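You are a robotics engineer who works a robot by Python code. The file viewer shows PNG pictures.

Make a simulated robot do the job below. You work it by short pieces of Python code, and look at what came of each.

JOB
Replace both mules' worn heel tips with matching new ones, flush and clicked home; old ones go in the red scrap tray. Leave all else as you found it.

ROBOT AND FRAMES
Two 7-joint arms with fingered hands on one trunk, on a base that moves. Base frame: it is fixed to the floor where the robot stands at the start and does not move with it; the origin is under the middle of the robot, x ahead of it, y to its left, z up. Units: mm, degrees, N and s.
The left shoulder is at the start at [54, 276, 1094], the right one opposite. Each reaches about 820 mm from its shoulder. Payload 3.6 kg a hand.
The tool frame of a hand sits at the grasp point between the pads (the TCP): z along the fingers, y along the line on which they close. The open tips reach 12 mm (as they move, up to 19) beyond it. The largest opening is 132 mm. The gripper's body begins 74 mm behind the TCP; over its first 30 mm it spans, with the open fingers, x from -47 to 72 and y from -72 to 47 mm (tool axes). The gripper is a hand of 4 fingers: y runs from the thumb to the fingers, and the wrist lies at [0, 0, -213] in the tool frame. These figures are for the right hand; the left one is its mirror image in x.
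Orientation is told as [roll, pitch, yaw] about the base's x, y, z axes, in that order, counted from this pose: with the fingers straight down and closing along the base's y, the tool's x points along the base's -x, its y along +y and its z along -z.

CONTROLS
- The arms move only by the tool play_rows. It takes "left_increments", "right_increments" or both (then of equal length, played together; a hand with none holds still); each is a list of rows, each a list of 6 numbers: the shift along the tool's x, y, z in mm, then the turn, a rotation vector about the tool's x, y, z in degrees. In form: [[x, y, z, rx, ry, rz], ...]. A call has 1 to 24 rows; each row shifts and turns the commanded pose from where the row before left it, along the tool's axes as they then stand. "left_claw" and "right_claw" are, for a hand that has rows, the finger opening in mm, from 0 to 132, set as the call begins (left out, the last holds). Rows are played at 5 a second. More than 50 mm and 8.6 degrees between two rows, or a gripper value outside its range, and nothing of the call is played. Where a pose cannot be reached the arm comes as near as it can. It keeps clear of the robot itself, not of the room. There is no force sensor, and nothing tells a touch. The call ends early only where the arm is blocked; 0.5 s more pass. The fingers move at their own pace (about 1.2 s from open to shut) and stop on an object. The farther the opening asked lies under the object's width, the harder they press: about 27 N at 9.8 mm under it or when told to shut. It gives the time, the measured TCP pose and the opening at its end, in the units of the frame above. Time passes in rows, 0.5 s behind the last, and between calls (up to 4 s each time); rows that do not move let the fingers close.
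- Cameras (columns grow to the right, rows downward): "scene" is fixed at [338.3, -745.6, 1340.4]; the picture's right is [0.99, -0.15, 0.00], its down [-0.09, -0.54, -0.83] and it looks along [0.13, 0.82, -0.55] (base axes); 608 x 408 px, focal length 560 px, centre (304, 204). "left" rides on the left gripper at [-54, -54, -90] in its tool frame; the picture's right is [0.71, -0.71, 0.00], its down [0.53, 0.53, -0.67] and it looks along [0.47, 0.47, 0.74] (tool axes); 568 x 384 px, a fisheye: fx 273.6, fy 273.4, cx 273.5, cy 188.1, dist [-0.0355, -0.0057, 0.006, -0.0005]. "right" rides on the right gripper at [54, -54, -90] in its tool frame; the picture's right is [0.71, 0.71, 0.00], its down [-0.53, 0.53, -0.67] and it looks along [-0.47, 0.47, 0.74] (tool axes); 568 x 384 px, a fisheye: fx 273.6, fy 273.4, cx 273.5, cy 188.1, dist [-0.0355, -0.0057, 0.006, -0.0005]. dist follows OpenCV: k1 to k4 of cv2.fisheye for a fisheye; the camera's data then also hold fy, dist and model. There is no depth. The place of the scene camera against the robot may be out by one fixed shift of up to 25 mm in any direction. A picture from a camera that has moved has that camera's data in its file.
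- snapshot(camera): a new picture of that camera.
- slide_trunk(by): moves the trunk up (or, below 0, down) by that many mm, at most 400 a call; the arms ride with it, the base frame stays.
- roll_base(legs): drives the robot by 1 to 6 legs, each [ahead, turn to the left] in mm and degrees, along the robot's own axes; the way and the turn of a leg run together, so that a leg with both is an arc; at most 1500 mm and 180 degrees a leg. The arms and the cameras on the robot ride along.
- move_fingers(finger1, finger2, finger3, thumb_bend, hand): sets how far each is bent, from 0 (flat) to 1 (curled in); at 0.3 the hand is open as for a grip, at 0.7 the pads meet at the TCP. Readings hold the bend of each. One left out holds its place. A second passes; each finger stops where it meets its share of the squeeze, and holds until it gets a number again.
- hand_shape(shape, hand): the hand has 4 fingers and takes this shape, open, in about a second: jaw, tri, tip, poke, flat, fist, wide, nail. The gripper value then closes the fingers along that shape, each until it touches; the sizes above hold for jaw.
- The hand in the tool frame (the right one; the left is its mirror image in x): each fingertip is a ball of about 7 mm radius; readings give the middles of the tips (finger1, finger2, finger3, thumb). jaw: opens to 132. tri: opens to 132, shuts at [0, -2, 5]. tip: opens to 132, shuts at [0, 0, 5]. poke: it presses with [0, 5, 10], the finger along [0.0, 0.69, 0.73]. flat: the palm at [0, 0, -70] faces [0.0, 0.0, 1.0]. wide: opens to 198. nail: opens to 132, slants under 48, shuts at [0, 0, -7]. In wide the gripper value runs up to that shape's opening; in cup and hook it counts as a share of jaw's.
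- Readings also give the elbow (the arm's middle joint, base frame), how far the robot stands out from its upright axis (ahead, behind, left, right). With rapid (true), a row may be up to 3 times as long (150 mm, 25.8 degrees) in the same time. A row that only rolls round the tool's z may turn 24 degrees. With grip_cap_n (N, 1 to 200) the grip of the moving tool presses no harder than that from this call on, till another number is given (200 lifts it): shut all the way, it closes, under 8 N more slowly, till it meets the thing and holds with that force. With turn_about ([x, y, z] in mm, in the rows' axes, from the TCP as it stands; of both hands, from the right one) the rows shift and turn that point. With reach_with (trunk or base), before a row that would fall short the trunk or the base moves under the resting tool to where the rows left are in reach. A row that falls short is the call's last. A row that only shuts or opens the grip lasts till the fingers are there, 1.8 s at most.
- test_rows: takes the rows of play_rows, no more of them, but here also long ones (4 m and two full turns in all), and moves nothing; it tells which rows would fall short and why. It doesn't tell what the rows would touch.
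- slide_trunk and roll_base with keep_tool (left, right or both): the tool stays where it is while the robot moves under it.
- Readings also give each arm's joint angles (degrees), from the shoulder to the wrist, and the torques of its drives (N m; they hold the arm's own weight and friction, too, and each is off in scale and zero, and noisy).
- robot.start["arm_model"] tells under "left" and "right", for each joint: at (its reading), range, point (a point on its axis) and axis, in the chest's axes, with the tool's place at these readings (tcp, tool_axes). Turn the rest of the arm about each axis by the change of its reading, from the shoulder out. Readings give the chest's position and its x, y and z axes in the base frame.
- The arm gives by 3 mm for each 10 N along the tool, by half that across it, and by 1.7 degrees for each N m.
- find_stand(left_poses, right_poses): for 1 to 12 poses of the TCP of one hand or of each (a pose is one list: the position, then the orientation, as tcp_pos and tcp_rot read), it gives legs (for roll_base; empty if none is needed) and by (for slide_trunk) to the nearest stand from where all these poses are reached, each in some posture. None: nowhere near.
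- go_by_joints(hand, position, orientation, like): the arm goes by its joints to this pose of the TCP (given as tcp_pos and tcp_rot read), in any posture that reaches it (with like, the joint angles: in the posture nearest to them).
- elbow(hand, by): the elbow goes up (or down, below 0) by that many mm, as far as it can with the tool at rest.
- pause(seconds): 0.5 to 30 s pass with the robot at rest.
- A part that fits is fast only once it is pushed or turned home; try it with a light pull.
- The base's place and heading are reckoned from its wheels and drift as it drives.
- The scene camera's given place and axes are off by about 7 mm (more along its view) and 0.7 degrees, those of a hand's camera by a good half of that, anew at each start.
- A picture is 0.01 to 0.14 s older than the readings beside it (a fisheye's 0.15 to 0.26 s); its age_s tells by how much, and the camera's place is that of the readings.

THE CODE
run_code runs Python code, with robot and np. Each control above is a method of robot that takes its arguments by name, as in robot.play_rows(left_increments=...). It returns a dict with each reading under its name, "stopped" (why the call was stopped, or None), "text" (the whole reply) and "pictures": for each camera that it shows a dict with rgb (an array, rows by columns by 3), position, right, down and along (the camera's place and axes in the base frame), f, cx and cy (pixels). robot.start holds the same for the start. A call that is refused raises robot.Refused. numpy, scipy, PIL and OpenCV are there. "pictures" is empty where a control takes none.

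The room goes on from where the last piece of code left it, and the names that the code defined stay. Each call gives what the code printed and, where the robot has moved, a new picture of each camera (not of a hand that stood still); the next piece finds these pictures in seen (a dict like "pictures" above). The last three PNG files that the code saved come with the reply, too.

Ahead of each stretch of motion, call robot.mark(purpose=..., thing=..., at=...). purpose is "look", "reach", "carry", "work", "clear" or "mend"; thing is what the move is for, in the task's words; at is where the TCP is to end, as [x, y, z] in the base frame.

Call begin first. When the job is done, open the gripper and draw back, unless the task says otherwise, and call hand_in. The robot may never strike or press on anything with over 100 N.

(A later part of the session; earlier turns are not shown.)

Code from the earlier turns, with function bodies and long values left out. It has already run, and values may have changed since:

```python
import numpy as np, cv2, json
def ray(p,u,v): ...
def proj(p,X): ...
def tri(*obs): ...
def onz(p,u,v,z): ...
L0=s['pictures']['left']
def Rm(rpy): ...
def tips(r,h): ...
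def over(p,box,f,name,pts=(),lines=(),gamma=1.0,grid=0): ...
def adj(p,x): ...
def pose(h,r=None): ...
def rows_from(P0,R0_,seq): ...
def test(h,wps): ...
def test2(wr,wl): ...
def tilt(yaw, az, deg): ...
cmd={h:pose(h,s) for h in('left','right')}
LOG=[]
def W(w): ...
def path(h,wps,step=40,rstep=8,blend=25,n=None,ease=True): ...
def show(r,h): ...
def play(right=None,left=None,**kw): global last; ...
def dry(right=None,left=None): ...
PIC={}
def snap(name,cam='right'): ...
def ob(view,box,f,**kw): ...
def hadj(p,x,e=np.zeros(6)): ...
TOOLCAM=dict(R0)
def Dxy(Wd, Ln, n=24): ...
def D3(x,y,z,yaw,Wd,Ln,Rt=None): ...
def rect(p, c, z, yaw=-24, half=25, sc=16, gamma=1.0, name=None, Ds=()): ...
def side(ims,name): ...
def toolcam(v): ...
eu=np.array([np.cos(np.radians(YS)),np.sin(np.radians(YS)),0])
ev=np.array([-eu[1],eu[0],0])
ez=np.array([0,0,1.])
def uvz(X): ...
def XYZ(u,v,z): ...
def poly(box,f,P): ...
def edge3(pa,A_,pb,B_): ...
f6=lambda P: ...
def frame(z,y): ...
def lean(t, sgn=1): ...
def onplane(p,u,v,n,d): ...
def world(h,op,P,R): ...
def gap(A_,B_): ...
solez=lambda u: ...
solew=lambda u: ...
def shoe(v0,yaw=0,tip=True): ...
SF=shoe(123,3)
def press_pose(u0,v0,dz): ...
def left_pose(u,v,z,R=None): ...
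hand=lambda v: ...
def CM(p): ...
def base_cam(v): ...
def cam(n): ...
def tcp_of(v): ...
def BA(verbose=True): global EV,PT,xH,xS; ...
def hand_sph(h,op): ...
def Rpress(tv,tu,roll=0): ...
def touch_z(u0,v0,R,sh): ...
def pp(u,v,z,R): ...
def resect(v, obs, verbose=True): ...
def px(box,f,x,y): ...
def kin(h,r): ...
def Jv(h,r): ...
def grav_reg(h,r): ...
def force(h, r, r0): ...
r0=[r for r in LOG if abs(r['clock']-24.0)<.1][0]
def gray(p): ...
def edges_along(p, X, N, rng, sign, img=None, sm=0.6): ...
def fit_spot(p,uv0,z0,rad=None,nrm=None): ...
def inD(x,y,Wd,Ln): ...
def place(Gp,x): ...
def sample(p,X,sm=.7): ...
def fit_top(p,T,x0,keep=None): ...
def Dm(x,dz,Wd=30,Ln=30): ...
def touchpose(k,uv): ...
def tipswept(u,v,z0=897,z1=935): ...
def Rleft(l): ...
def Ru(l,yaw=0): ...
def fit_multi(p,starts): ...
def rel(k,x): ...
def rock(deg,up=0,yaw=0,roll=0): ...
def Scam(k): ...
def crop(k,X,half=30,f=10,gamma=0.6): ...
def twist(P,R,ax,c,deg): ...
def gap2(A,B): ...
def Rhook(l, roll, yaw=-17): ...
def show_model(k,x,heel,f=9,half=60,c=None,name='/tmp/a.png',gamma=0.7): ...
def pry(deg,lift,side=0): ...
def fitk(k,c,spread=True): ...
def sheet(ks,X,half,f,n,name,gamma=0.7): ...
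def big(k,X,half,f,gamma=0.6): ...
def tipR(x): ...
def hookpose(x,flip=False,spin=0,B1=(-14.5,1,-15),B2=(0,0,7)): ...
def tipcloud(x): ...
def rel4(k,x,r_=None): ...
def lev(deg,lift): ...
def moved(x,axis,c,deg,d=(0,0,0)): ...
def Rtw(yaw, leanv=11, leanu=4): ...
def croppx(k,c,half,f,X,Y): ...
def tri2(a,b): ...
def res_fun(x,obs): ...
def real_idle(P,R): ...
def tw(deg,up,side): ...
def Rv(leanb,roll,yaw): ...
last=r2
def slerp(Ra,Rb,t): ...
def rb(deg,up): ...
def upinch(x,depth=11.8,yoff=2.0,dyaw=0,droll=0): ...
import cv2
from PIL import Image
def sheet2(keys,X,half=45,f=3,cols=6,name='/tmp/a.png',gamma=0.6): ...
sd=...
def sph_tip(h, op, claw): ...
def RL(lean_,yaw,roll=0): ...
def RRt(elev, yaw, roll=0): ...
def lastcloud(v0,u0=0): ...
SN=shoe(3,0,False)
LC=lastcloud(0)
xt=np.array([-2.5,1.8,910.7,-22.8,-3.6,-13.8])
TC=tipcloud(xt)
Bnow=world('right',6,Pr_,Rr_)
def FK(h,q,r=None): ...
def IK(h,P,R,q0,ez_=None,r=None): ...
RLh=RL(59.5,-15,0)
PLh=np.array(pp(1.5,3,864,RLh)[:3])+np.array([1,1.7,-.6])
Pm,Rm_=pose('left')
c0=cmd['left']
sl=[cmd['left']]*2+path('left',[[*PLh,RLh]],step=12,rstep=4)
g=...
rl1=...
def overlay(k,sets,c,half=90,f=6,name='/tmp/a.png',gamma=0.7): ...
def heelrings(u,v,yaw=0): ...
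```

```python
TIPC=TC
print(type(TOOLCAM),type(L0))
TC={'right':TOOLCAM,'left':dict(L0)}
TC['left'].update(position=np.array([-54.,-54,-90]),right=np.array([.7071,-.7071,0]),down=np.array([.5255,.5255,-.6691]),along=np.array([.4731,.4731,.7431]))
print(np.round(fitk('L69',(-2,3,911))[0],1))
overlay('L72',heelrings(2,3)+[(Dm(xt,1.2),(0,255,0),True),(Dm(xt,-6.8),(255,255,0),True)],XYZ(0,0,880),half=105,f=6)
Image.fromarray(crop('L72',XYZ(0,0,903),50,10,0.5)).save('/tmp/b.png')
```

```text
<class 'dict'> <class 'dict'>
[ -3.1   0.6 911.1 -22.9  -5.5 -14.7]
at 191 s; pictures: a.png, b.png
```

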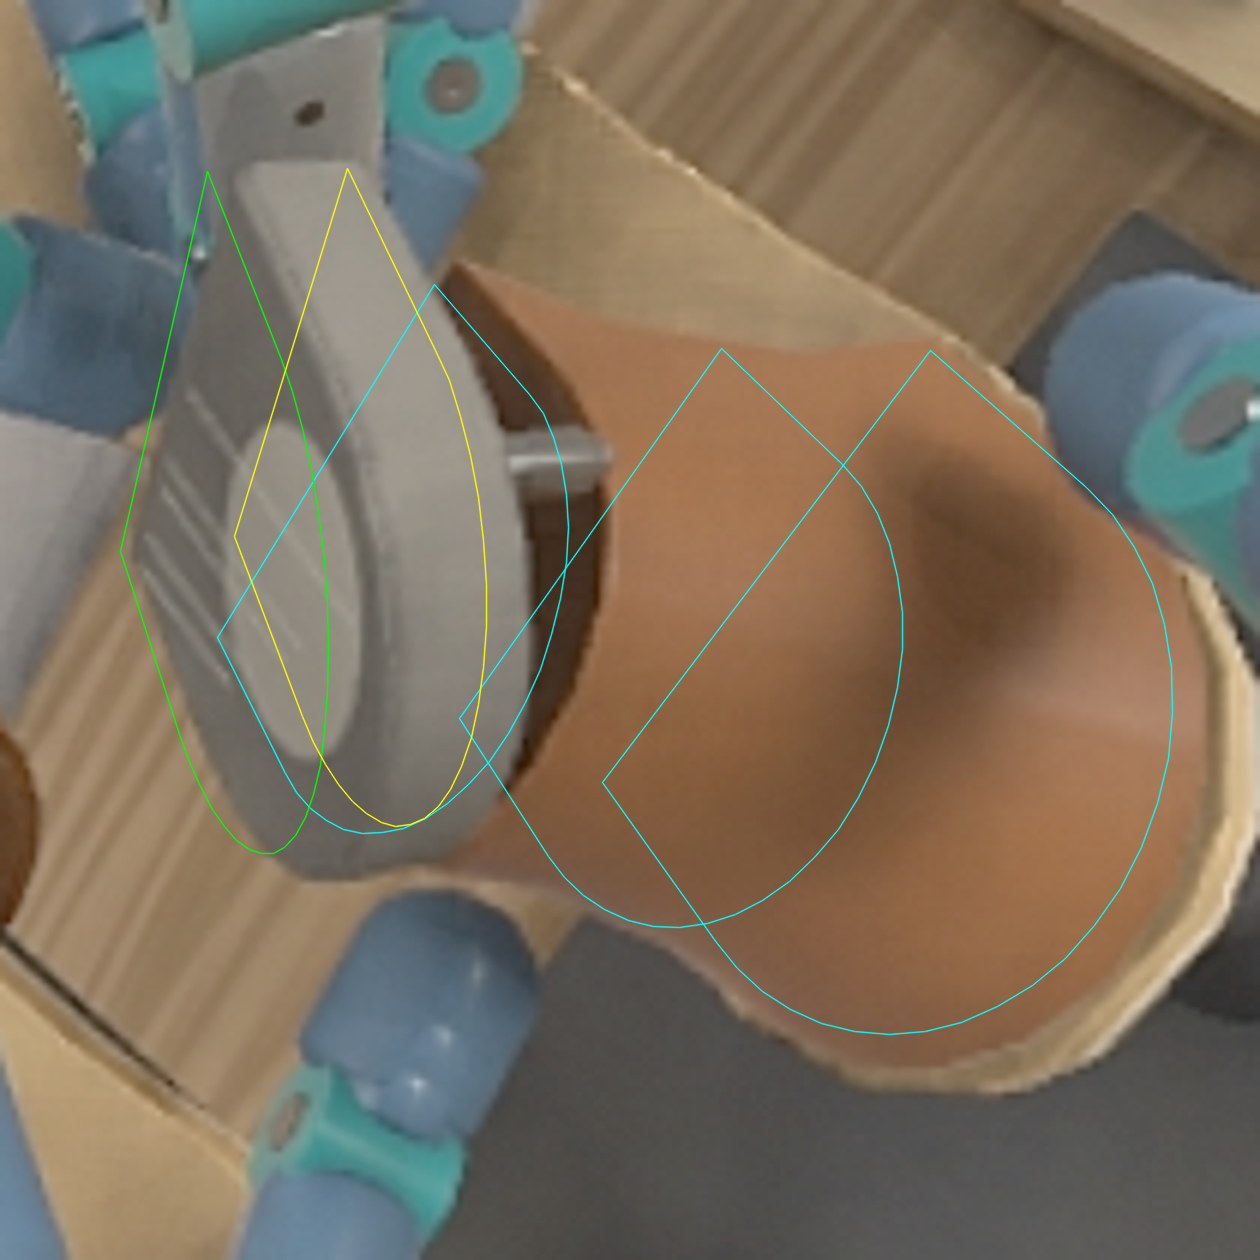

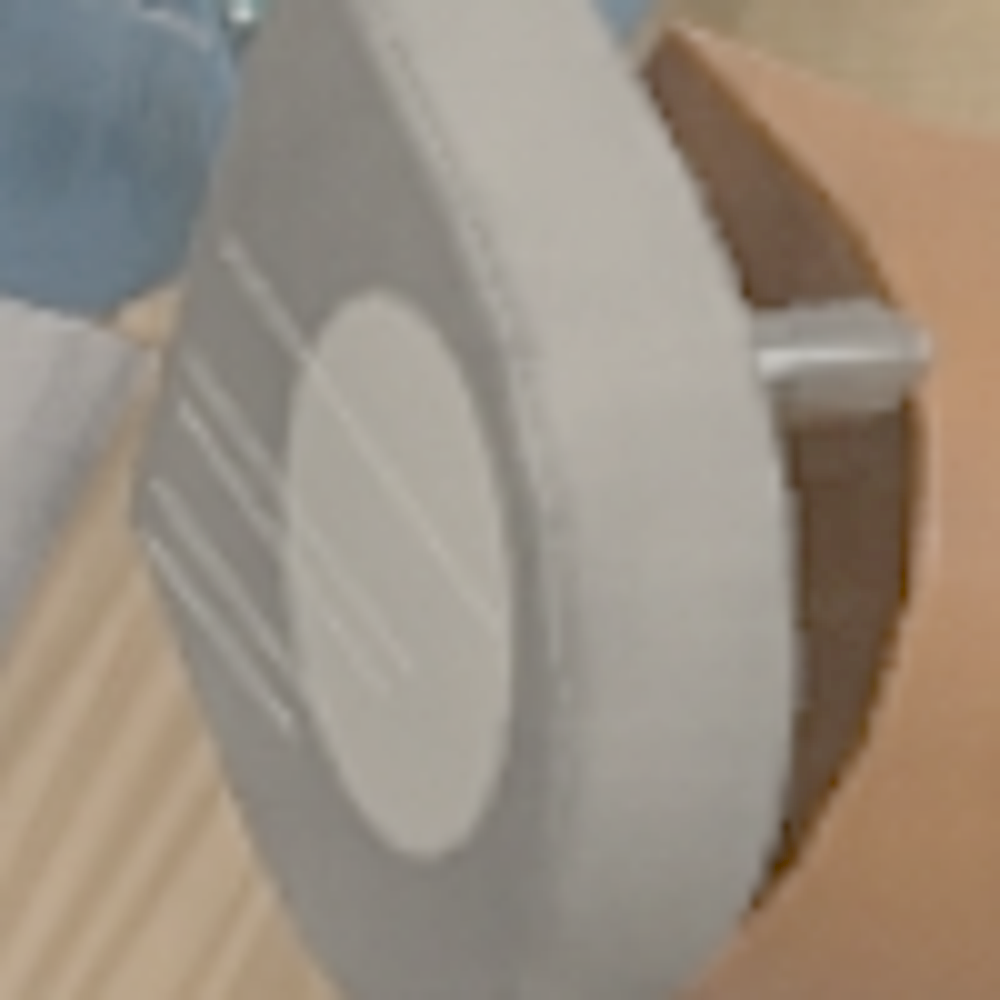

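```python
PLh2=PLh-3*ev
robot.mark(purpose='mend',thing='near mule heel, held for pulling the old tip',at=PLh2.round(1).tolist())
r=play(left=[(PLh2,RLh)]*4,left_claw=22,grip_cap_n=200)
snap('L73','left')
print(np.round([uvz(t) for t in tips(r,'left')],1), force('left',r,rl1), force('right',r,r0))
```

```text
t 192.6 stopped None
left pos [493.0, -125.6, 866.0] rot [0.5, -59.7, -38.9] open 40.0 cmd [ 492.3 -125.5  865.9]
  tips [[-87.1, 0.3, -2.7], [-0.4, 26.3, 5.1], [84.4, -0.2, 0.4], [-0.8, -24.6, 4.5]] bend [0.15, 0.58, 0.17, 0.58]
  q [85.1, 19.5, -86.3, 100.4, -161.9, 58.4, -4.4] tq [11.32, 0.73, 6.26, 1.7, -0.63, -0.6, -0.07] elbow [361.8, 269.9, 1042.8]
[[ 38.5  -7.2 942.6]
 [  9.3  27.6 863.9]
 [-42.6  13.9 792.9]
 [ -3.8 -21.6 864.3]] [-0.9 -2.8 -0.1] [ 17.2   0.5 -21.1]
at 193 s; pictures: scene, left
```

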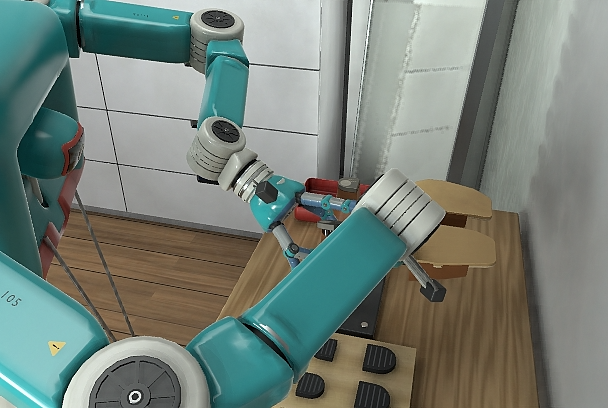

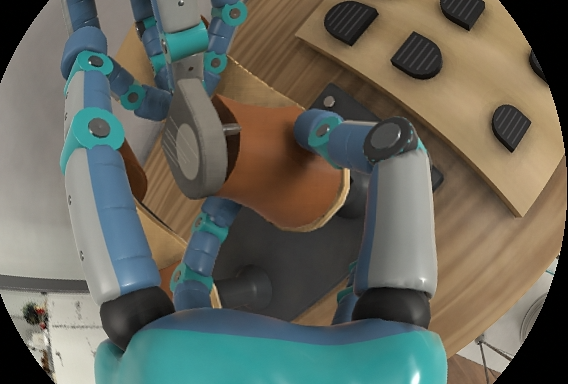

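```python
def actual(h,r):
    P,R=pose(h,r); T=np.array(r[h+'_fingertips']); ops=[2*(np.hypot(t[0],t[1])-7) for t in T]
    return world(h,ops,P,R)
AL=actual('left',last)
Pr_,Rr_=pose('right'); print(np.round(uvz(Pr_),1),gap2(actual('right',last),AL))
RRg=RRt(27,-8)
wps=[[*XYZ(76,-2,905),cmd['right'][1]],[*XYZ(68,-50,925),slerp(cmd['right'][1],RRg,.5)],[*XYZ(25,-78,935),RRg]]
sr=path('right',wps,step=25,rstep=5,blend=15)
print(len(sr),dry(right=sr))
for s in sr:
    B=world('right',6,*s); print(np.round(uvz(s[0])),gap2(B,AL)[:3],gap2(B,SN)[0],gap2(B,TIPC)[0])
for op in (6,50,90,132):
    B=world('right',[178,op,178,op],*sr[-1]); print(op,gap2(B,AL)[:3],gap2(B,np.vstack([SN,LC]))[0],np.round(B[:,2].min()))
```

```text
[ 62.5   2.1 889. ] (10.9, 34, 14, [39.0, -8.0, 942.0])
8 True
[ 72.  -1. 883.] (19.2, 34, 14) -8.9 21.9
[ 75.  -5. 902.] (11.6, 21, 14) 4.5 30.2
[ 73. -19. 912.] (17.1, 23, 14) 13.9 37.1
[ 70. -36. 919.] (24.4, 42, 14) 21.7 44.8
[ 63. -52. 926.] (29.3, 44, 14) 32.8 47.9
[ 49. -63. 930.] (33.0, 44, 14) 48.9 45.7
[ 33. -73. 933.] (42.4, 44, 14) 58.7 48.4
[ 25. -78. 935.] (48.6, 44, 13) 63.4 52.0
6 (50.8, 19, 82) 63.4 852.0
50 (43.0, 22, 82) 61.3 852.0
90 (31.5, 28, 82) 55.2 852.0
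132 (17.6, 29, 82) 51.8 852.0
at 193 s; pictures: scene
```

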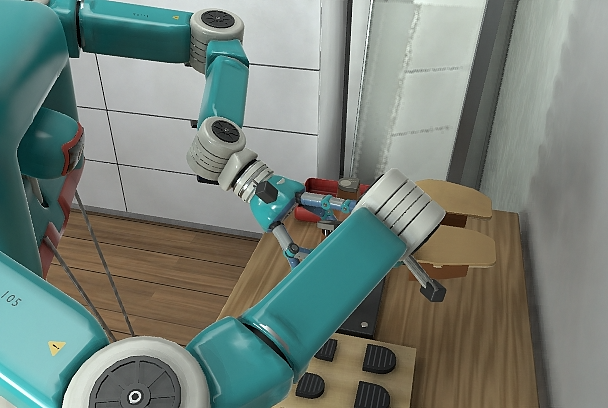

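```python
robot.mark(purpose='reach',thing='old heel tip of the near mule',at=sr[-1][0].round(1).tolist())
r=play(right=sr,right_claw=30)
r=robot.hand_shape(shape='tip',hand='right'); last=r; LOG.append(r); show(r,['right','left'])
rr1=r
snap('v74','right'); snap('L74','left')
print(force('left',r,rl1))
```

```text
t 195.4 stopped None
right pos [484.9, -211.5, 936.4] rot [-0.3, -62.8, 58.2] open 29.5 cmd [ 484.4 -210.7  935. ]
  tips [[20.9, 0.4, 4.2], [0.7, 21.6, 6.4], [-21.0, -0.2, 4.7], [-0.8, -21.7, 5.3]] bend [0.61, 0.61, 0.62, 0.61]
  q [34.6, 73.3, -29.7, 119.6, -83.6, 35.2, 70.7] tq [6.75, 9.53, 5.07, 0.19, 0.02, -0.49, -0.07] elbow [168.3, -562.3, 1010.1]
t 196.3 stopped None
right pos [485.0, -211.2, 936.2] rot [-0.3, -62.8, 58.4] open 126.9 cmd [ 484.4 -210.7  935. ]
  tips [[91.6, 0.6, -4.4], [0.5, 71.7, 5.9], [-91.6, -0.1, -6.4], [0.1, -71.0, 6.7]] bend [0.1, 0.31, 0.11, 0.32]
  q [34.6, 73.3, -29.7, 119.6, -83.6, 35.1, 70.7] tq [6.27, 10.14, 5.23, 0.17, 0.05, -0.5, -0.06] elbow [168.3, -562.3, 1010.1]
left pos [491.7, -127.2, 866.3] rot [0.3, -59.7, -39.0] open 39.8 cmd [ 492.3 -125.5  865.9]
  tips [[-76.0, 0.6, 3.5], [-0.4, 26.3, 5.1], [85.1, -0.1, 0.2], [-0.8, -24.6, 4.5]] bend [0.27, 0.59, 0.17, 0.58]
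  q [85.3, 19.6, -86.2, 100.8, -161.8, 58.6, -4.4] tq [9.88, 1.91, 4.28, -0.34, 0.13, -0.2, -0.03] elbow [362.7, 269.1, 1037.8]
[ 3.5 -2.  -6.1]
at 196 s; pictures: scene, right
```

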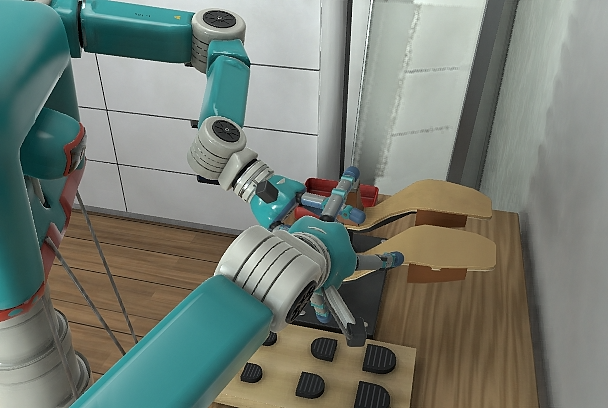

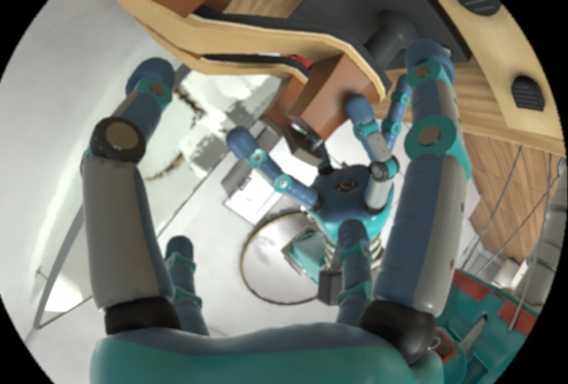

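```python
AL=actual('left',last); print(np.round([uvz(t) for t in tips(last,'left')],1))
sets=heelrings(2,3)+[(Dm(xt,1.2),(0,255,0),True),(Dm(xt,-6.8),(255,255,0),True)]+[(place(np.array([[0,s,-6.8],[0,s,-16.8]]),xt),(255,0,0),False) for s in (-6.5,6.5)]
a=overlay('L74',sets,XYZ(0,0,895),half=70,f=6,name=None)
b=overlay('v74',sets,XYZ(0,0,895),half=35,f=12,name=None,gamma=0.5)
Image.fromarray(np.hstack([a,b])).save('/tmp/a.png')
Image.fromarray((255*(PIC['v74']['rgb'][:260,220:480]/255.)**0.55).astype(np.uint8)).resize((1300,1300),Image.BICUBIC).save('/tmp/b.png')
```

```text
[[ 37.8  -8.8 930.2]
 [  8.8  25.5 864.1]
 [-43.6  12.2 792.7]
 [ -4.4 -23.6 864.7]]
at 196 s; pictures: a.png, b.png
```

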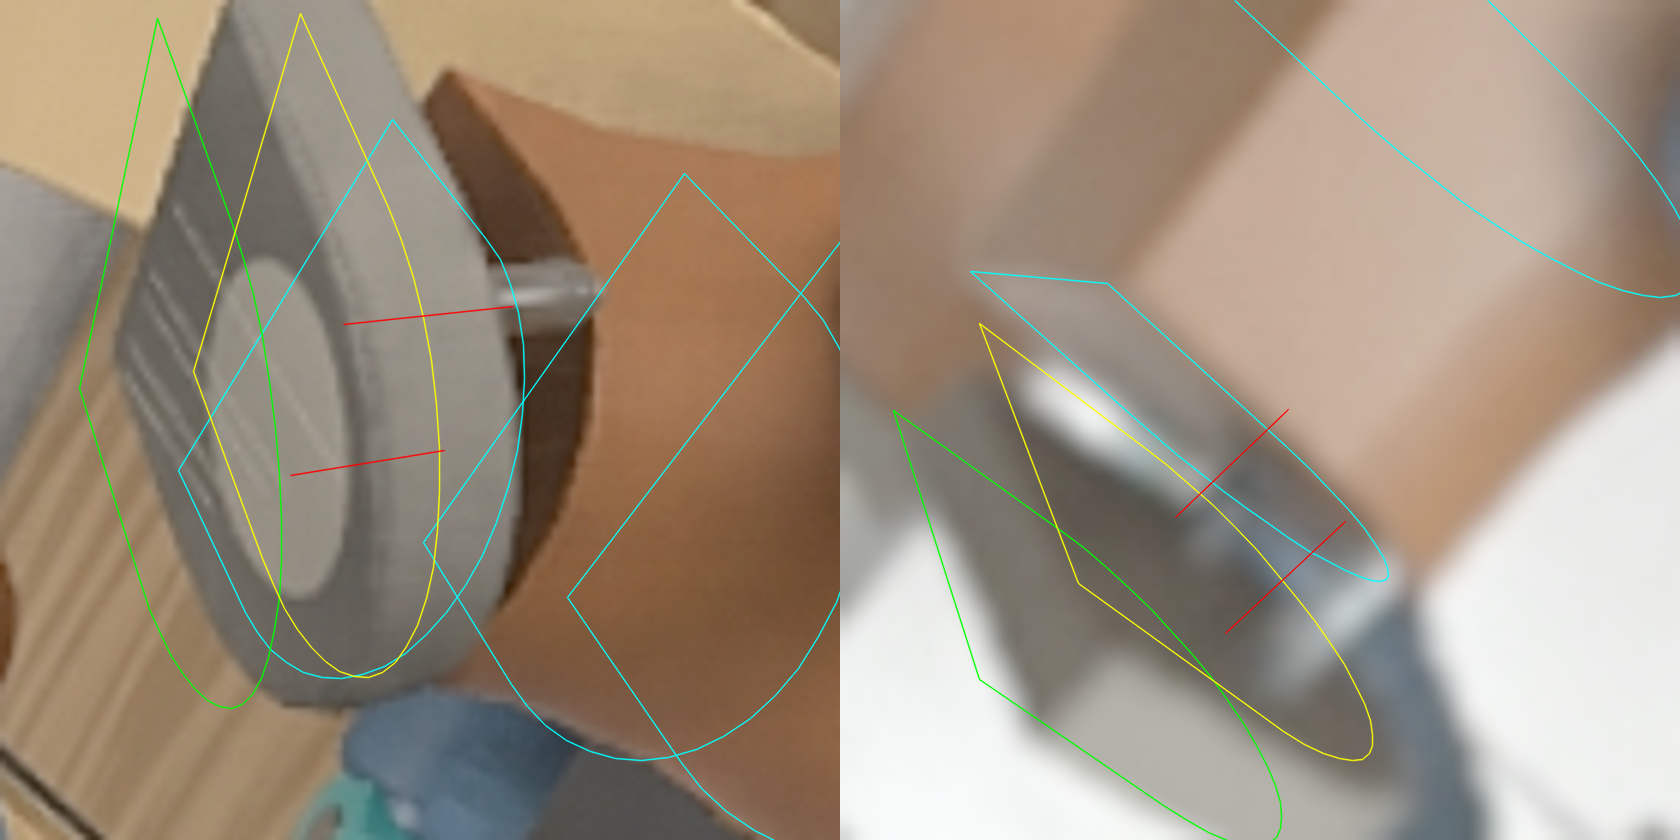

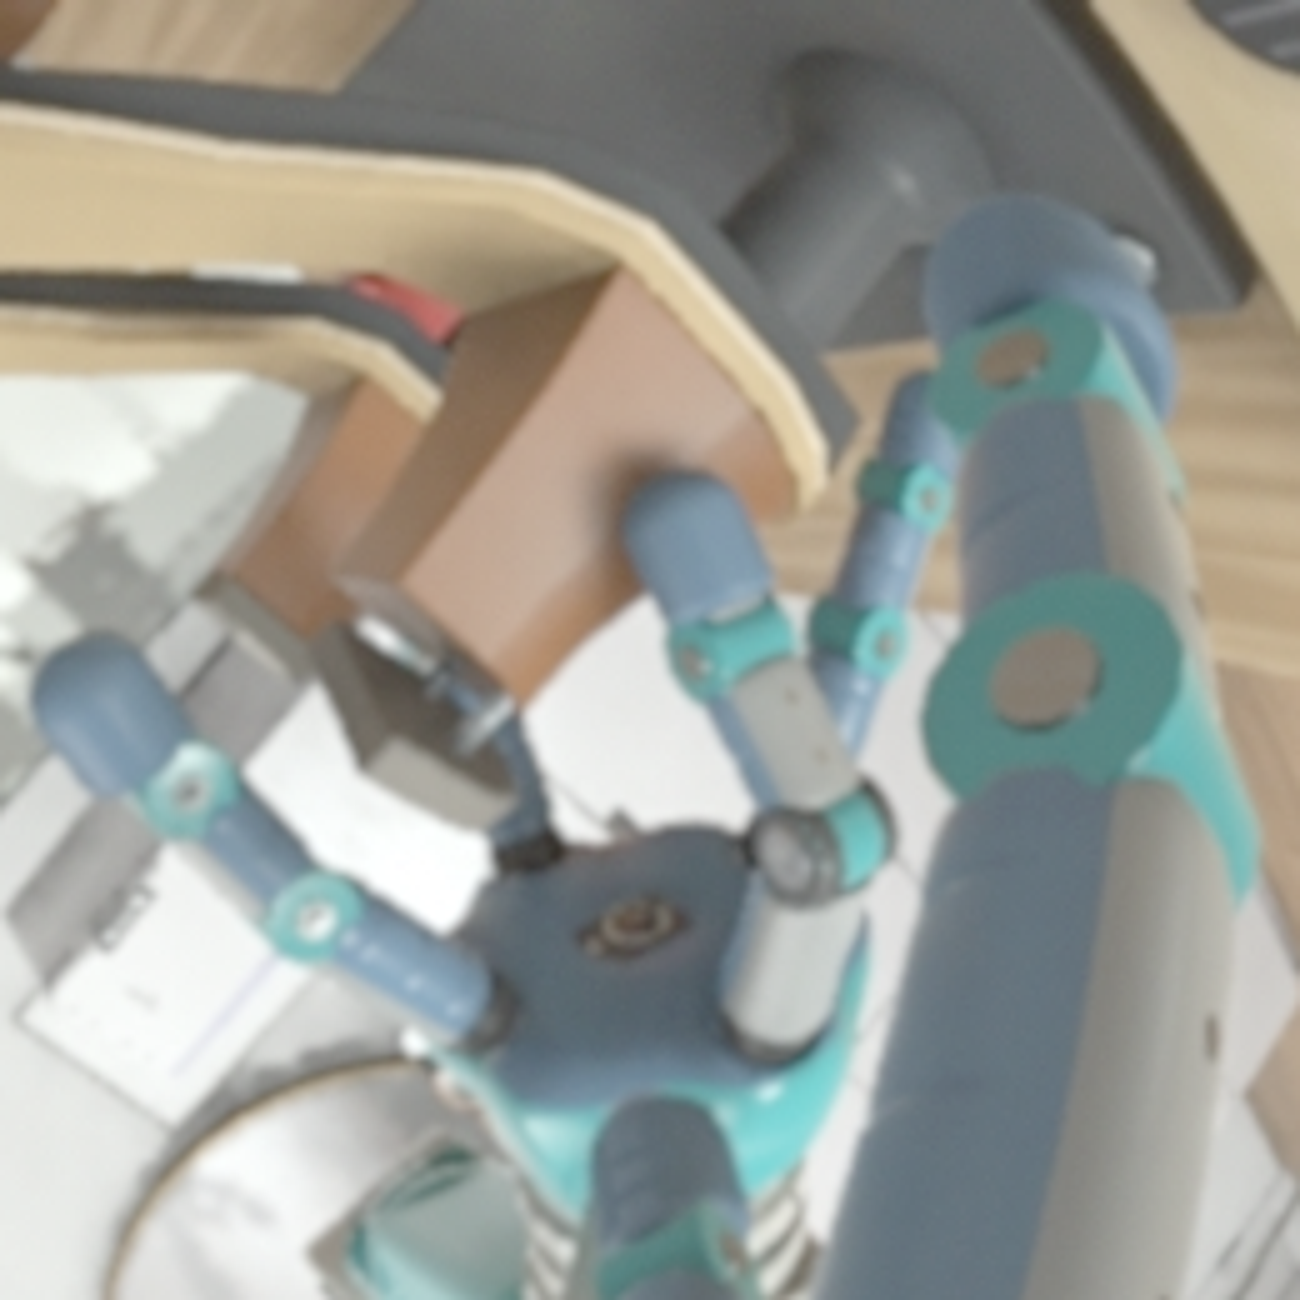

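```python
res=fitk('L74',(-3,-3,911)); print(np.round(res[0],1),res[1])
x=res[0]
def tipsets(x): return [(Dm(x,1.2),(0,255,0),True),(Dm(x,-6.8),(255,255,0),True)]+[(place(np.array([[0,s,-6.8],[0,s,-16.8]]),x),(255,0,0),False) for s in (-6.5,6.5)]
a=overlay('L74',tipsets(x)+heelrings(1,-1)[:1],XYZ(0,-3,906),half=70,f=6,name=None)
b=overlay('v74',tipsets(x)+heelrings(1,-1)[:1],XYZ(0,-3,904),half=35,f=12,name=None,gamma=0.5)
Image.fromarray(np.hstack([a,b])).save('/tmp/a.png')
```

```text
[ -3.4   0.2 909.9 -21.4  -7.3 -18.8] 0.02542953067431345
at 196 s; pictures: a.png
```

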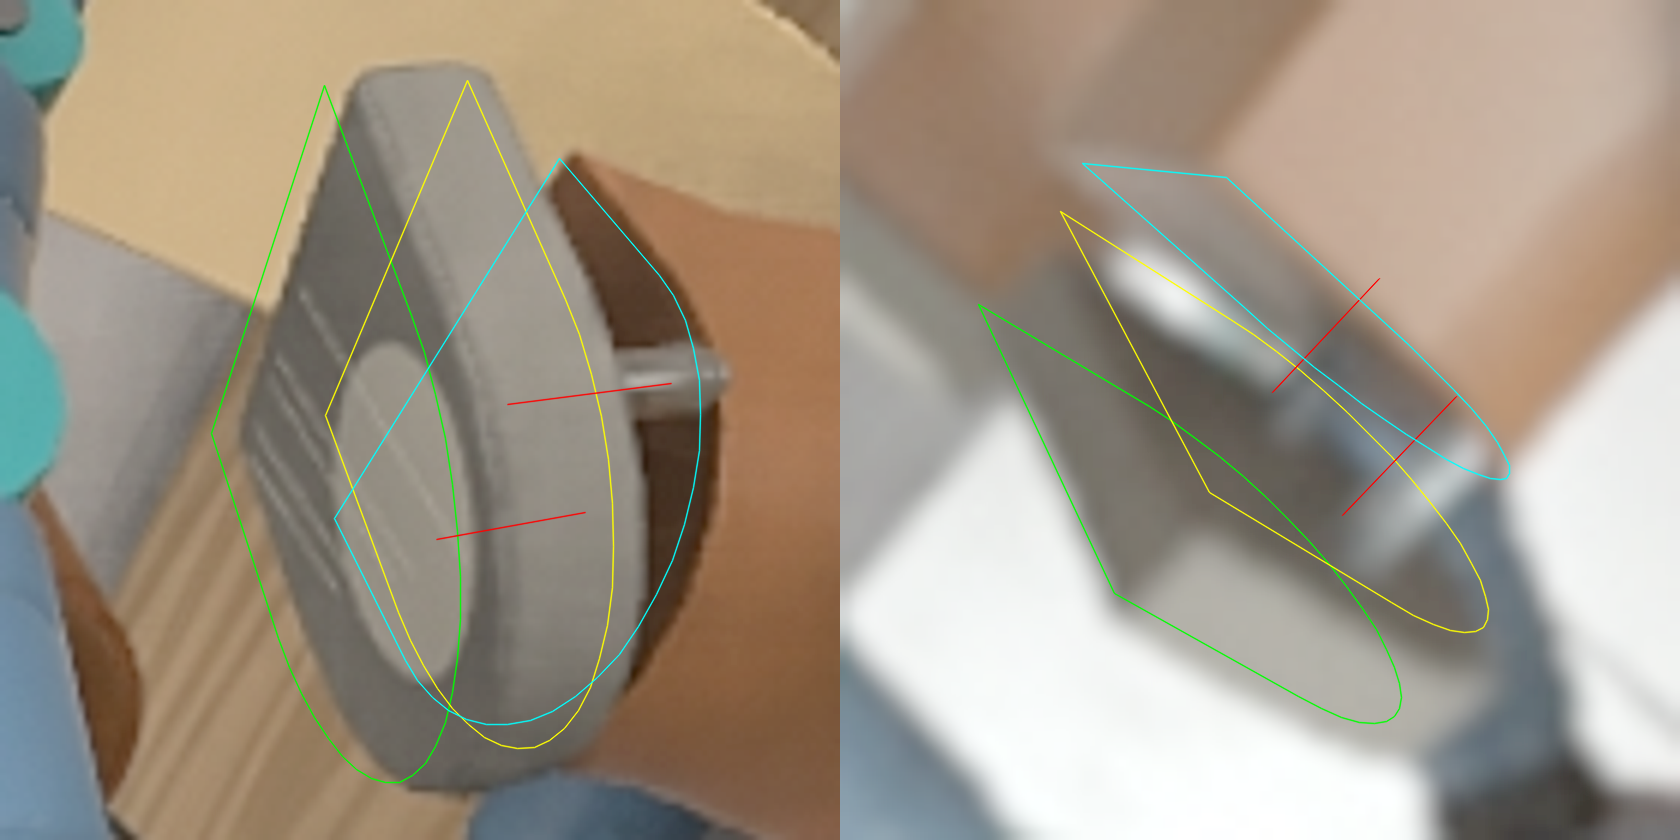

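```python
xg=np.array([-4.2,-1.2,909.6,-22,-6,-16.5]); TIPC=tipcloud(xg)
SN=shoe(0,0,False); SN[:,:3]+=1*eu
def rpinch(x,el,ry,ro,depth,yoff):
    Rq=tipR(x); C=XYZ(x[0],x[1],x[2]+1.2)+Rq@np.array([0,yoff,-depth]); R=RRt(el,ry,ro)
    return C-4.5*R[:,2],R
Pl_,Rl_=pose('left')
A2=world('left',[2*(91-7),38,2*(91-7),36],Pl_,Rl_)
for el in (22,27,32):
  for ry in (-6,-12):
    P,R=rpinch(xg,el,ry,8,10,-1)
    out=[]
    for op,oi in ((46,178),(28,138),(28,170)):
        B=world('right',[oi,op,oi,op],P,R); out.append(gap2(B,A2)[:3])
    B=world('right',[138,28,138,28],P,R)
    bl=[P+R@np.array([0,s*20.5,4.5]) for s in (1,-1)]
    print(el,ry,out,'idle-shoe',gap2(B[np.r_[0:15,30:45]],np.vstack([SN,LC]))[0],'pads-heel',gap2(B[15:30],SN)[0],gap2(B[45:60],SN)[0],np.round([(b-XYZ(xg[0],xg[1],xg[2]+1.2))@tipR(xg) for b in bl],1).tolist())
```

```text
22 -6 [(-5.3, 22, 47), (-2.7, 21, 47), (-2.7, 21, 47)] idle-shoe 0.7 pads-heel 4.5 0.8 [[-20.2, -4.1, -10.9], [20.2, 2.1, -9.1]]
22 -12 [(-7.0, 21, 47), (-5.5, 21, 47), (-5.5, 21, 47)] idle-shoe 1.4 pads-heel 4.1 0.8 [[-20.5, -2.1, -10.1], [20.5, 0.1, -9.9]]
27 -6 [(-3.5, 22, 47), (-0.8, 21, 47), (-0.8, 21, 47)] idle-shoe 6.4 pads-heel 4.5 0.7 [[-20.2, -4.1, -10.9], [20.2, 2.1, -9.1]]
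27 -12 [(-5.2, 21, 46), (-3.0, 21, 47), (-3.0, 21, 47)] idle-shoe 7.1 pads-heel 4.1 0.8 [[-20.5, -2.1, -10.1], [20.5, 0.1, -9.9]]
32 -6 [(-1.6, 22, 47), (1.0, 22, 47), (1.0, 22, 47)] idle-shoe 11.9 pads-heel 4.5 0.7 [[-20.2, -4.1, -10.9], [20.2, 2.1, -9.1]]
32 -12 [(-6.0, 63, 82), (-6.0, 63, 82), (-6.0, 63, 82)] idle-shoe 12.5 pads-heel 4.1 0.7 [[-20.5, -2.1, -10.1], [20.5, 0.1, -9.9]]
at 196 s; pictures: none, as the robot has not moved
```

```python
for el in (32,35,38,42):
  for ry in (-2,-6):
   for ro in (5,8):
    P,R=rpinch(xg,el,ry,ro,10,0)
    out=[]
    for op,oi,sh in ((44,178,1.5),(28,138,0),(28,170,0)):
        B=world('right',[oi,op,oi,op],P+sh*eu,R); out.append(gap2(B,A2)[:3])
    g=min(gap2(world('right',[178,44,178,44],P-R[:,2]*d+(1.5+d*0.2)*eu,R),A2)[:3] for d in range(5,60,5))
    g2=min(gap2(world('right',[160,28,160,28],P+ez*d,R),A2)[:3] for d in range(0,16,3))
    bl=[P+R@np.array([0,s*20.5,4.5]) for s in (1,-1)]
    print(el,ry,ro,out,g,g2,np.round([(b-XYZ(xg[0],xg[1],xg[2]+1.2))@tipR(xg) for b in bl],1).tolist())
```

```text
32 -2 5 [(2.6, 22, 47), (4.1, 22, 47), (4.1, 22, 47)] (5.6, 23, 48) (-1.0, 17, 82) [[-19.9, -4.8, -10.4], [19.9, 4.8, -9.6]]
32 -2 8 [(0.3, 22, 47), (2.1, 22, 47), (2.1, 22, 47)] (3.5, 23, 48) (-0.2, 17, 82) [[-20.0, -4.4, -11.4], [20.0, 4.4, -8.6]]
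32 -6 5 [(1.5, 22, 47), (3.0, 22, 47), (3.0, 22, 47)] (4.2, 22, 47) (-4.3, 17, 82) [[-20.2, -3.5, -9.9], [20.2, 3.5, -10.1]]
32 -6 8 [(-0.7, 22, 47), (0.7, 21, 47), (0.7, 21, 47)] (1.8, 22, 47) (-3.3, 17, 82) [[-20.2, -3.1, -10.9], [20.2, 3.1, -9.1]]
35 -2 5 [(3.6, 22, 47), (5.1, 22, 47), (5.1, 22, 47)] (5.5, 19, 82) (-3.5, 17, 82) [[-19.9, -4.8, -10.4], [19.9, 4.8, -9.6]]
35 -2 8 [(1.3, 22, 47), (3.0, 22, 47), (3.0, 22, 47)] (4.5, 22, 47) (-3.0, 17, 82) [[-20.0, -4.4, -11.4], [20.0, 4.4, -8.6]]
35 -6 5 [(2.7, 22, 47), (1.9, 63, 82), (1.9, 63, 82)] (1.9, 19, 82) (-6.8, 17, 82) [[-20.2, -3.5, -9.9], [20.2, 3.5, -10.1]]
35 -6 8 [(-0.1, 63, 82), (-1.2, 63, 82), (-1.2, 63, 82)] (3.0, 63, 82) (-6.0, 17, 82) [[-20.2, -3.1, -10.9], [20.2, 3.1, -9.1]]
38 -2 5 [(4.6, 22, 47), (4.3, 16, 82), (4.3, 16, 82)] (2.3, 19, 82) (-5.9, 17, 82) [[-19.9, -4.8, -10.4], [19.9, 4.8, -9.6]]
38 -2 8 [(2.2, 22, 47), (1.5, 63, 82), (1.5, 63, 82)] (3.3, 19, 82) (-5.6, 17, 82) [[-20.0, -4.4, -11.4], [20.0, 4.4, -8.6]]
38 -6 5 [(1.4, 63, 82), (0.1, 63, 82), (0.1, 63, 82)] (-1.6, 19, 82) (-9.2, 17, 82) [[-20.2, -3.5, -9.9], [20.2, 3.5, -10.1]]
38 -6 8 [(-2.2, 63, 82), (-3.3, 63, 82), (-3.3, 63, 82)] (-0.6, 19, 82) (-8.8, 16, 82) [[-20.2, -3.1, -10.9], [20.2, 3.1, -9.1]]
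42 -2 5 [(0.9, 16, 82), (0.4, 16, 82), (0.4, 16, 82)] (-2.1, 19, 82) (-8.7, 17, 82) [[-19.9, -4.8, -10.4], [19.9, 4.8, -9.6]]
42 -2 8 [(0.3, 63, 82), (-0.9, 63, 82), (-0.9, 63, 82)] (-1.5, 19, 82) (-8.8, 17, 82) [[-20.0, -4.4, -11.4], [20.0, 4.4, -8.6]]
42 -6 5 [(-2.4, 16, 82), (-2.9, 15, 82), (-2.9, 15, 82)] (-6.2, 19, 82) (-11.8, 17, 82) [[-20.2, -3.5, -9.9], [20.2, 3.5, -10.1]]
42 -6 8 [(-4.1, 63, 82), (-5.3, 63, 82), (-5.3, 63, 82)] (-5.7, 19, 82) (-12.3, 16, 82) [[-20.2, -3.1, -10.9], [20.2, 3.1, -9.1]]
at 196 s; pictures: none, as the robot has not moved
```

```python
P,R=rpinch(xg,31,-4,5,9.7,-1.5); print(np.round(uvz(P+4.5*R[:,2]),1))
for nm,A_ in (('now',AL),('flat',A2)):
    A_=A_[:15]
    print(nm,'way in',min(gap2(world('right',[178,44,178,44],P-R[:,2]*d+(1.5+d*0.2)*eu,R),A_)[:3] for d in range(0,60,5)))
    for d in (0,5,10,15,20):
        B=world('right',[138,28,138,28],P+ez*d,R); Tq=TIPC.copy(); Tq[:,2]+=d
        print(d,gap2(B,A_)[:3],gap2(A_,Tq)[0])
```

```text
[ -4.2  -6.3 902.4]
now way in (6.1, 54, 13)
0 (7.2, 54, 12) 12.3
5 (3.8, 56, 11) 8.2
10 (0.2, 57, 11) 3.9
15 (-3.4, 57, 11) -0.2
20 (-7.0, 58, 9) -4.2
flat way in (18.1, 53, 13)
0 (8.1, 38, 4) 19.7
5 (13.0, 38, 4) 15.1
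10 (10.7, 54, 11) 10.5
15 (7.0, 54, 11) 5.9
20 (3.1, 56, 11) 1.3
at 196 s; pictures: none, as the robot has not moved
```

```python
robot.mark(purpose='mend',thing='idle fingers of the holding hand, out of the way of the old tip',at=cmd['left'][0].round(1).tolist())
r=robot.move_fingers(finger1=0.08,finger3=0.08,hand='left'); last=r; LOG.append(r); show(r,['left']); print(force('left',r,rl1))
PRg,RRg=rpinch(xg,31,-4,5,9.7,-1.5); bR=np.array([0.5,-0.6,1.3]); PRg=PRg-bR
sr=[cmd['right']]*2+path('right',[[*(PRg-RRg[:,2]*45+12*eu),RRg],[*(PRg+1.0*eu),RRg]],step=16,rstep=4,blend=10)
AL=actual('left',last)
print(len(sr),[gap2(world('right',[178,op,178,op],*s),AL)[0] for s,op in zip(sr,[110,88,66,50]+[44]*20)])
if dry(right=sr):
    robot.mark(purpose='reach',thing='old heel tip of the near mule',at=sr[-1][0].round(1).tolist())
    r=play(right=sr,right_claw=44); rr1=r
    snap('L75','left'); snap('v75','right')
    print(np.round([uvz(t) for t in tips(r,'right')],1),force('left',r,rl1))
```

```text
t 197.6 stopped None
left pos [492.0, -126.5, 867.0] rot [0.3, -59.7, -39.0] open 83.4 cmd [ 492.3 -125.5  865.9]
  tips [[-94.0, 0.2, -8.2], [-0.4, 26.3, 5.1], [94.2, 0.7, -7.3], [-0.8, -24.6, 4.5]] bend [0.07, 0.59, 0.09, 0.58]
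  q [85.3, 19.7, -86.2, 100.9, -161.8, 58.6, -4.4] tq [9.42, 2.07, 3.75, -0.31, 0.26, -0.3, -0.08] elbow [362.2, 269.0, 1040.0]
[ 3.8 -2.2 -7.2]
9 [25.3, 32.8, 33.5, 26.5, 17.7, 11.3, 9.8, 4.0, -0.1]
t 201.5 stopped None
right pos [485.6, -135.0, 905.2] rot [-9.4, -58.7, 70.3] open 44.5 cmd [ 485.4 -136.4  903.4]
  tips [[96.2, 0.8, -9.9], [-0.5, 29.1, 4.7], [-96.1, 0.2, -10.2], [0.3, -29.0, 4.4]] bend [0.05, 0.57, 0.05, 0.57]
  q [43.3, 61.6, -39.9, 120.4, -105.7, 40.2, 83.8] tq [7.65, 7.32, 4.84, 0.44, -0.22, -0.41, -0.01] elbow [220.8, -523.0, 975.5]
[[ -2.8 -66.6 828. ]
 [-33.2  -2.2 900.7]
 [ -9.7  32.8 992.5]
 [ 24.6  -6.6 905.1]] [ 2.3 -1.7 -8.7]
at 201 s; pictures: scene, right, left
```

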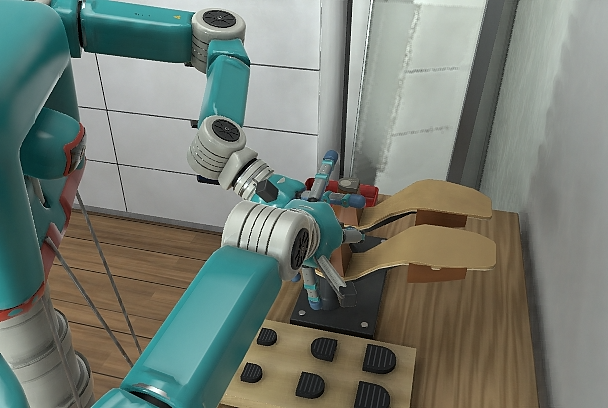

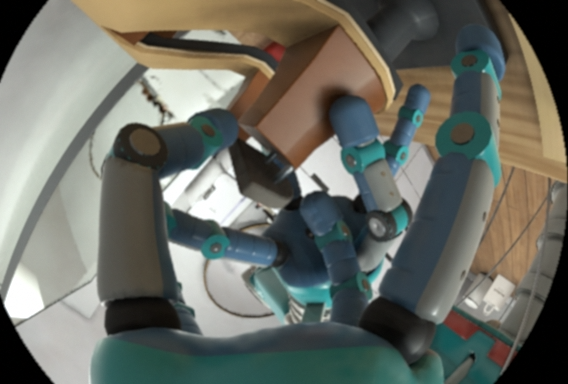

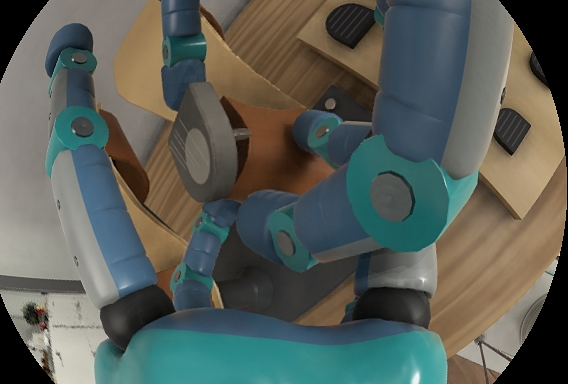

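```python
res=fitk('L75',(-3,0,910)); print(np.round(res[0],1),res[1]); x=res[0]
T=tips(last,'right'); print(np.round((T-XYZ(x[0],x[1],x[2]+1.2))@tipR(x),1))
def ballring(k,C,rad=7):
    p=cam(k); d=C-p['position']; d/=np.linalg.norm(d); a=np.cross(d,ez); a/=np.linalg.norm(a); b=np.cross(d,a)
    return [C+rad*(np.cos(t)*a+np.sin(t)*b) for t in np.linspace(0,2*np.pi,24)]
ims=[]
for k,half,f in (('L75',105,4),('v75',70,6)):
    ims.append(overlay(k,tipsets(xg)+heelrings(1,0)[:1]+[(ballring(k,T[i]),(255,0,255),True) for i in (1,3)],XYZ(-4,-3,903),half=half,f=f,name=None,gamma=0.55))
Image.fromarray(np.hstack(ims)).save('/tmp/a.png')
```

```text
[ -4.4   0.2 910.3 -21.4  -8.1 -19.2] 0.024615921750050503
[[   4.8  -30.2 -102.4]
 [ -28.4   -8.5   -8.6]
 [   1.4   -0.2   87.5]
 [  27.8    6.2  -10.6]]
at 201 s; pictures: a.png
```

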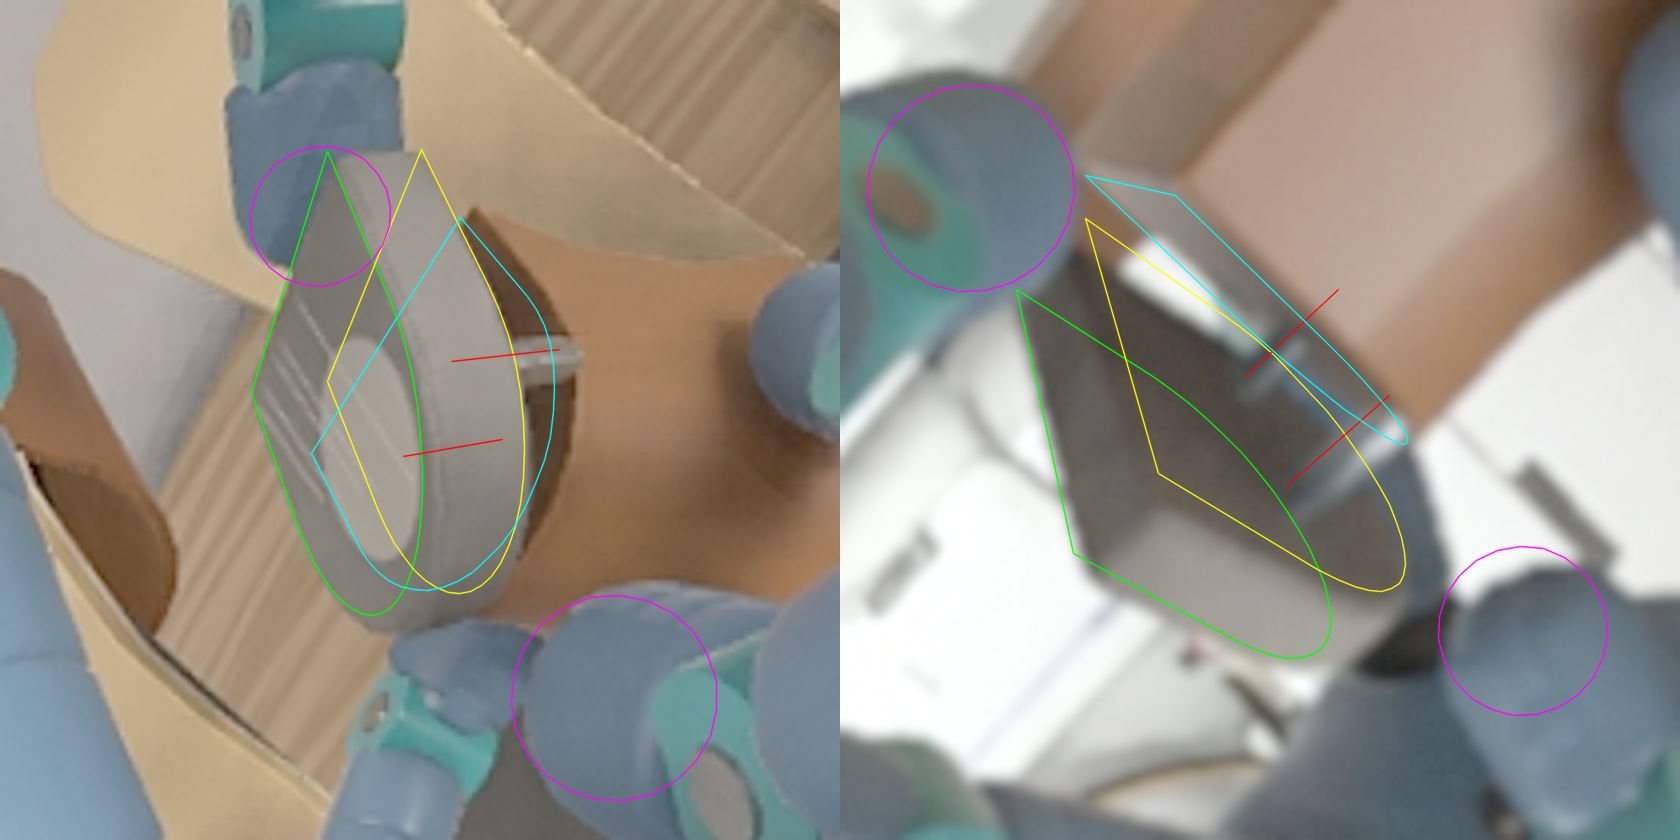

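```python
PRc=PRg+0.5*eu-1.5*ev+0.3*ez
robot.mark(purpose='reach',thing='old heel tip of the near mule',at=PRc.round(1).tolist())
r=play(right=[(PRc,RRg)]*4,right_claw=12,grip_cap_n=200)
snap('L76','left'); snap('v76','right')
T=tips(r,'right'); print(np.round([uvz(t) for t in T],1),'FL',force('left',r,rl1),'FR',force('right',r,rr1))
res=fitk('L76',(-4,0,910)); print(np.round(res[0],1),res[1]); x=res[0]
print(np.round((T-XYZ(x[0],x[1],x[2]+1.2))@tipR(x),1))
def both(n,c=(-4,-3,903),name='/tmp/a.png',sets=[]):
    ims=[overlay(k,sets,XYZ(*c),half=half,f=f,name=None,gamma=0.55) for k,half,f in (('L%s'%n,105,4),('v%s'%n,70,6))]
    im=np.hstack(ims)
    if name: Image.fromarray(im).save(name)
    return im
both(76)
```

```text
t 202.7 stopped None
right pos [481.3, -137.7, 903.5] rot [-9.8, -58.5, 70.5] open 18.6 cmd [ 484.3 -137.6  903.7]
  tips [[88.0, -0.3, -2.4], [0.2, 4.3, -1.2], [-88.5, -0.6, -2.6], [0.2, -4.9, -1.6]] bend [0.14, 0.73, 0.14, 0.85]
  q [42.8, 61.9, -39.8, 120.9, -106.1, 40.0, 83.8] tq [8.76, 7.26, 6.82, 0.82, -0.31, -1.34, -0.04] elbow [215.6, -525.8, 975.2]
[[ -3.9 -60.5 829.7]
 [-11.9 -13.4 903.6]
 [-10.8  31.3 980.4]
 [ -2.8 -14.4 904.6]] FL [  3.9  -3.7 -10.3] FR [0.7 0.7 4. ]
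[ -3.7   3.1 910.4 -22.7  -6.9 -19.6] 0.024752412265569373
[[   4.3  -25.8 -100.3]
 [  -4.2  -14.3  -13.6]
 [  -2.8   -2.7   74.5]
 [   4.8  -12.3  -13.4]]
at 203 s; pictures: scene, right, a.png
```

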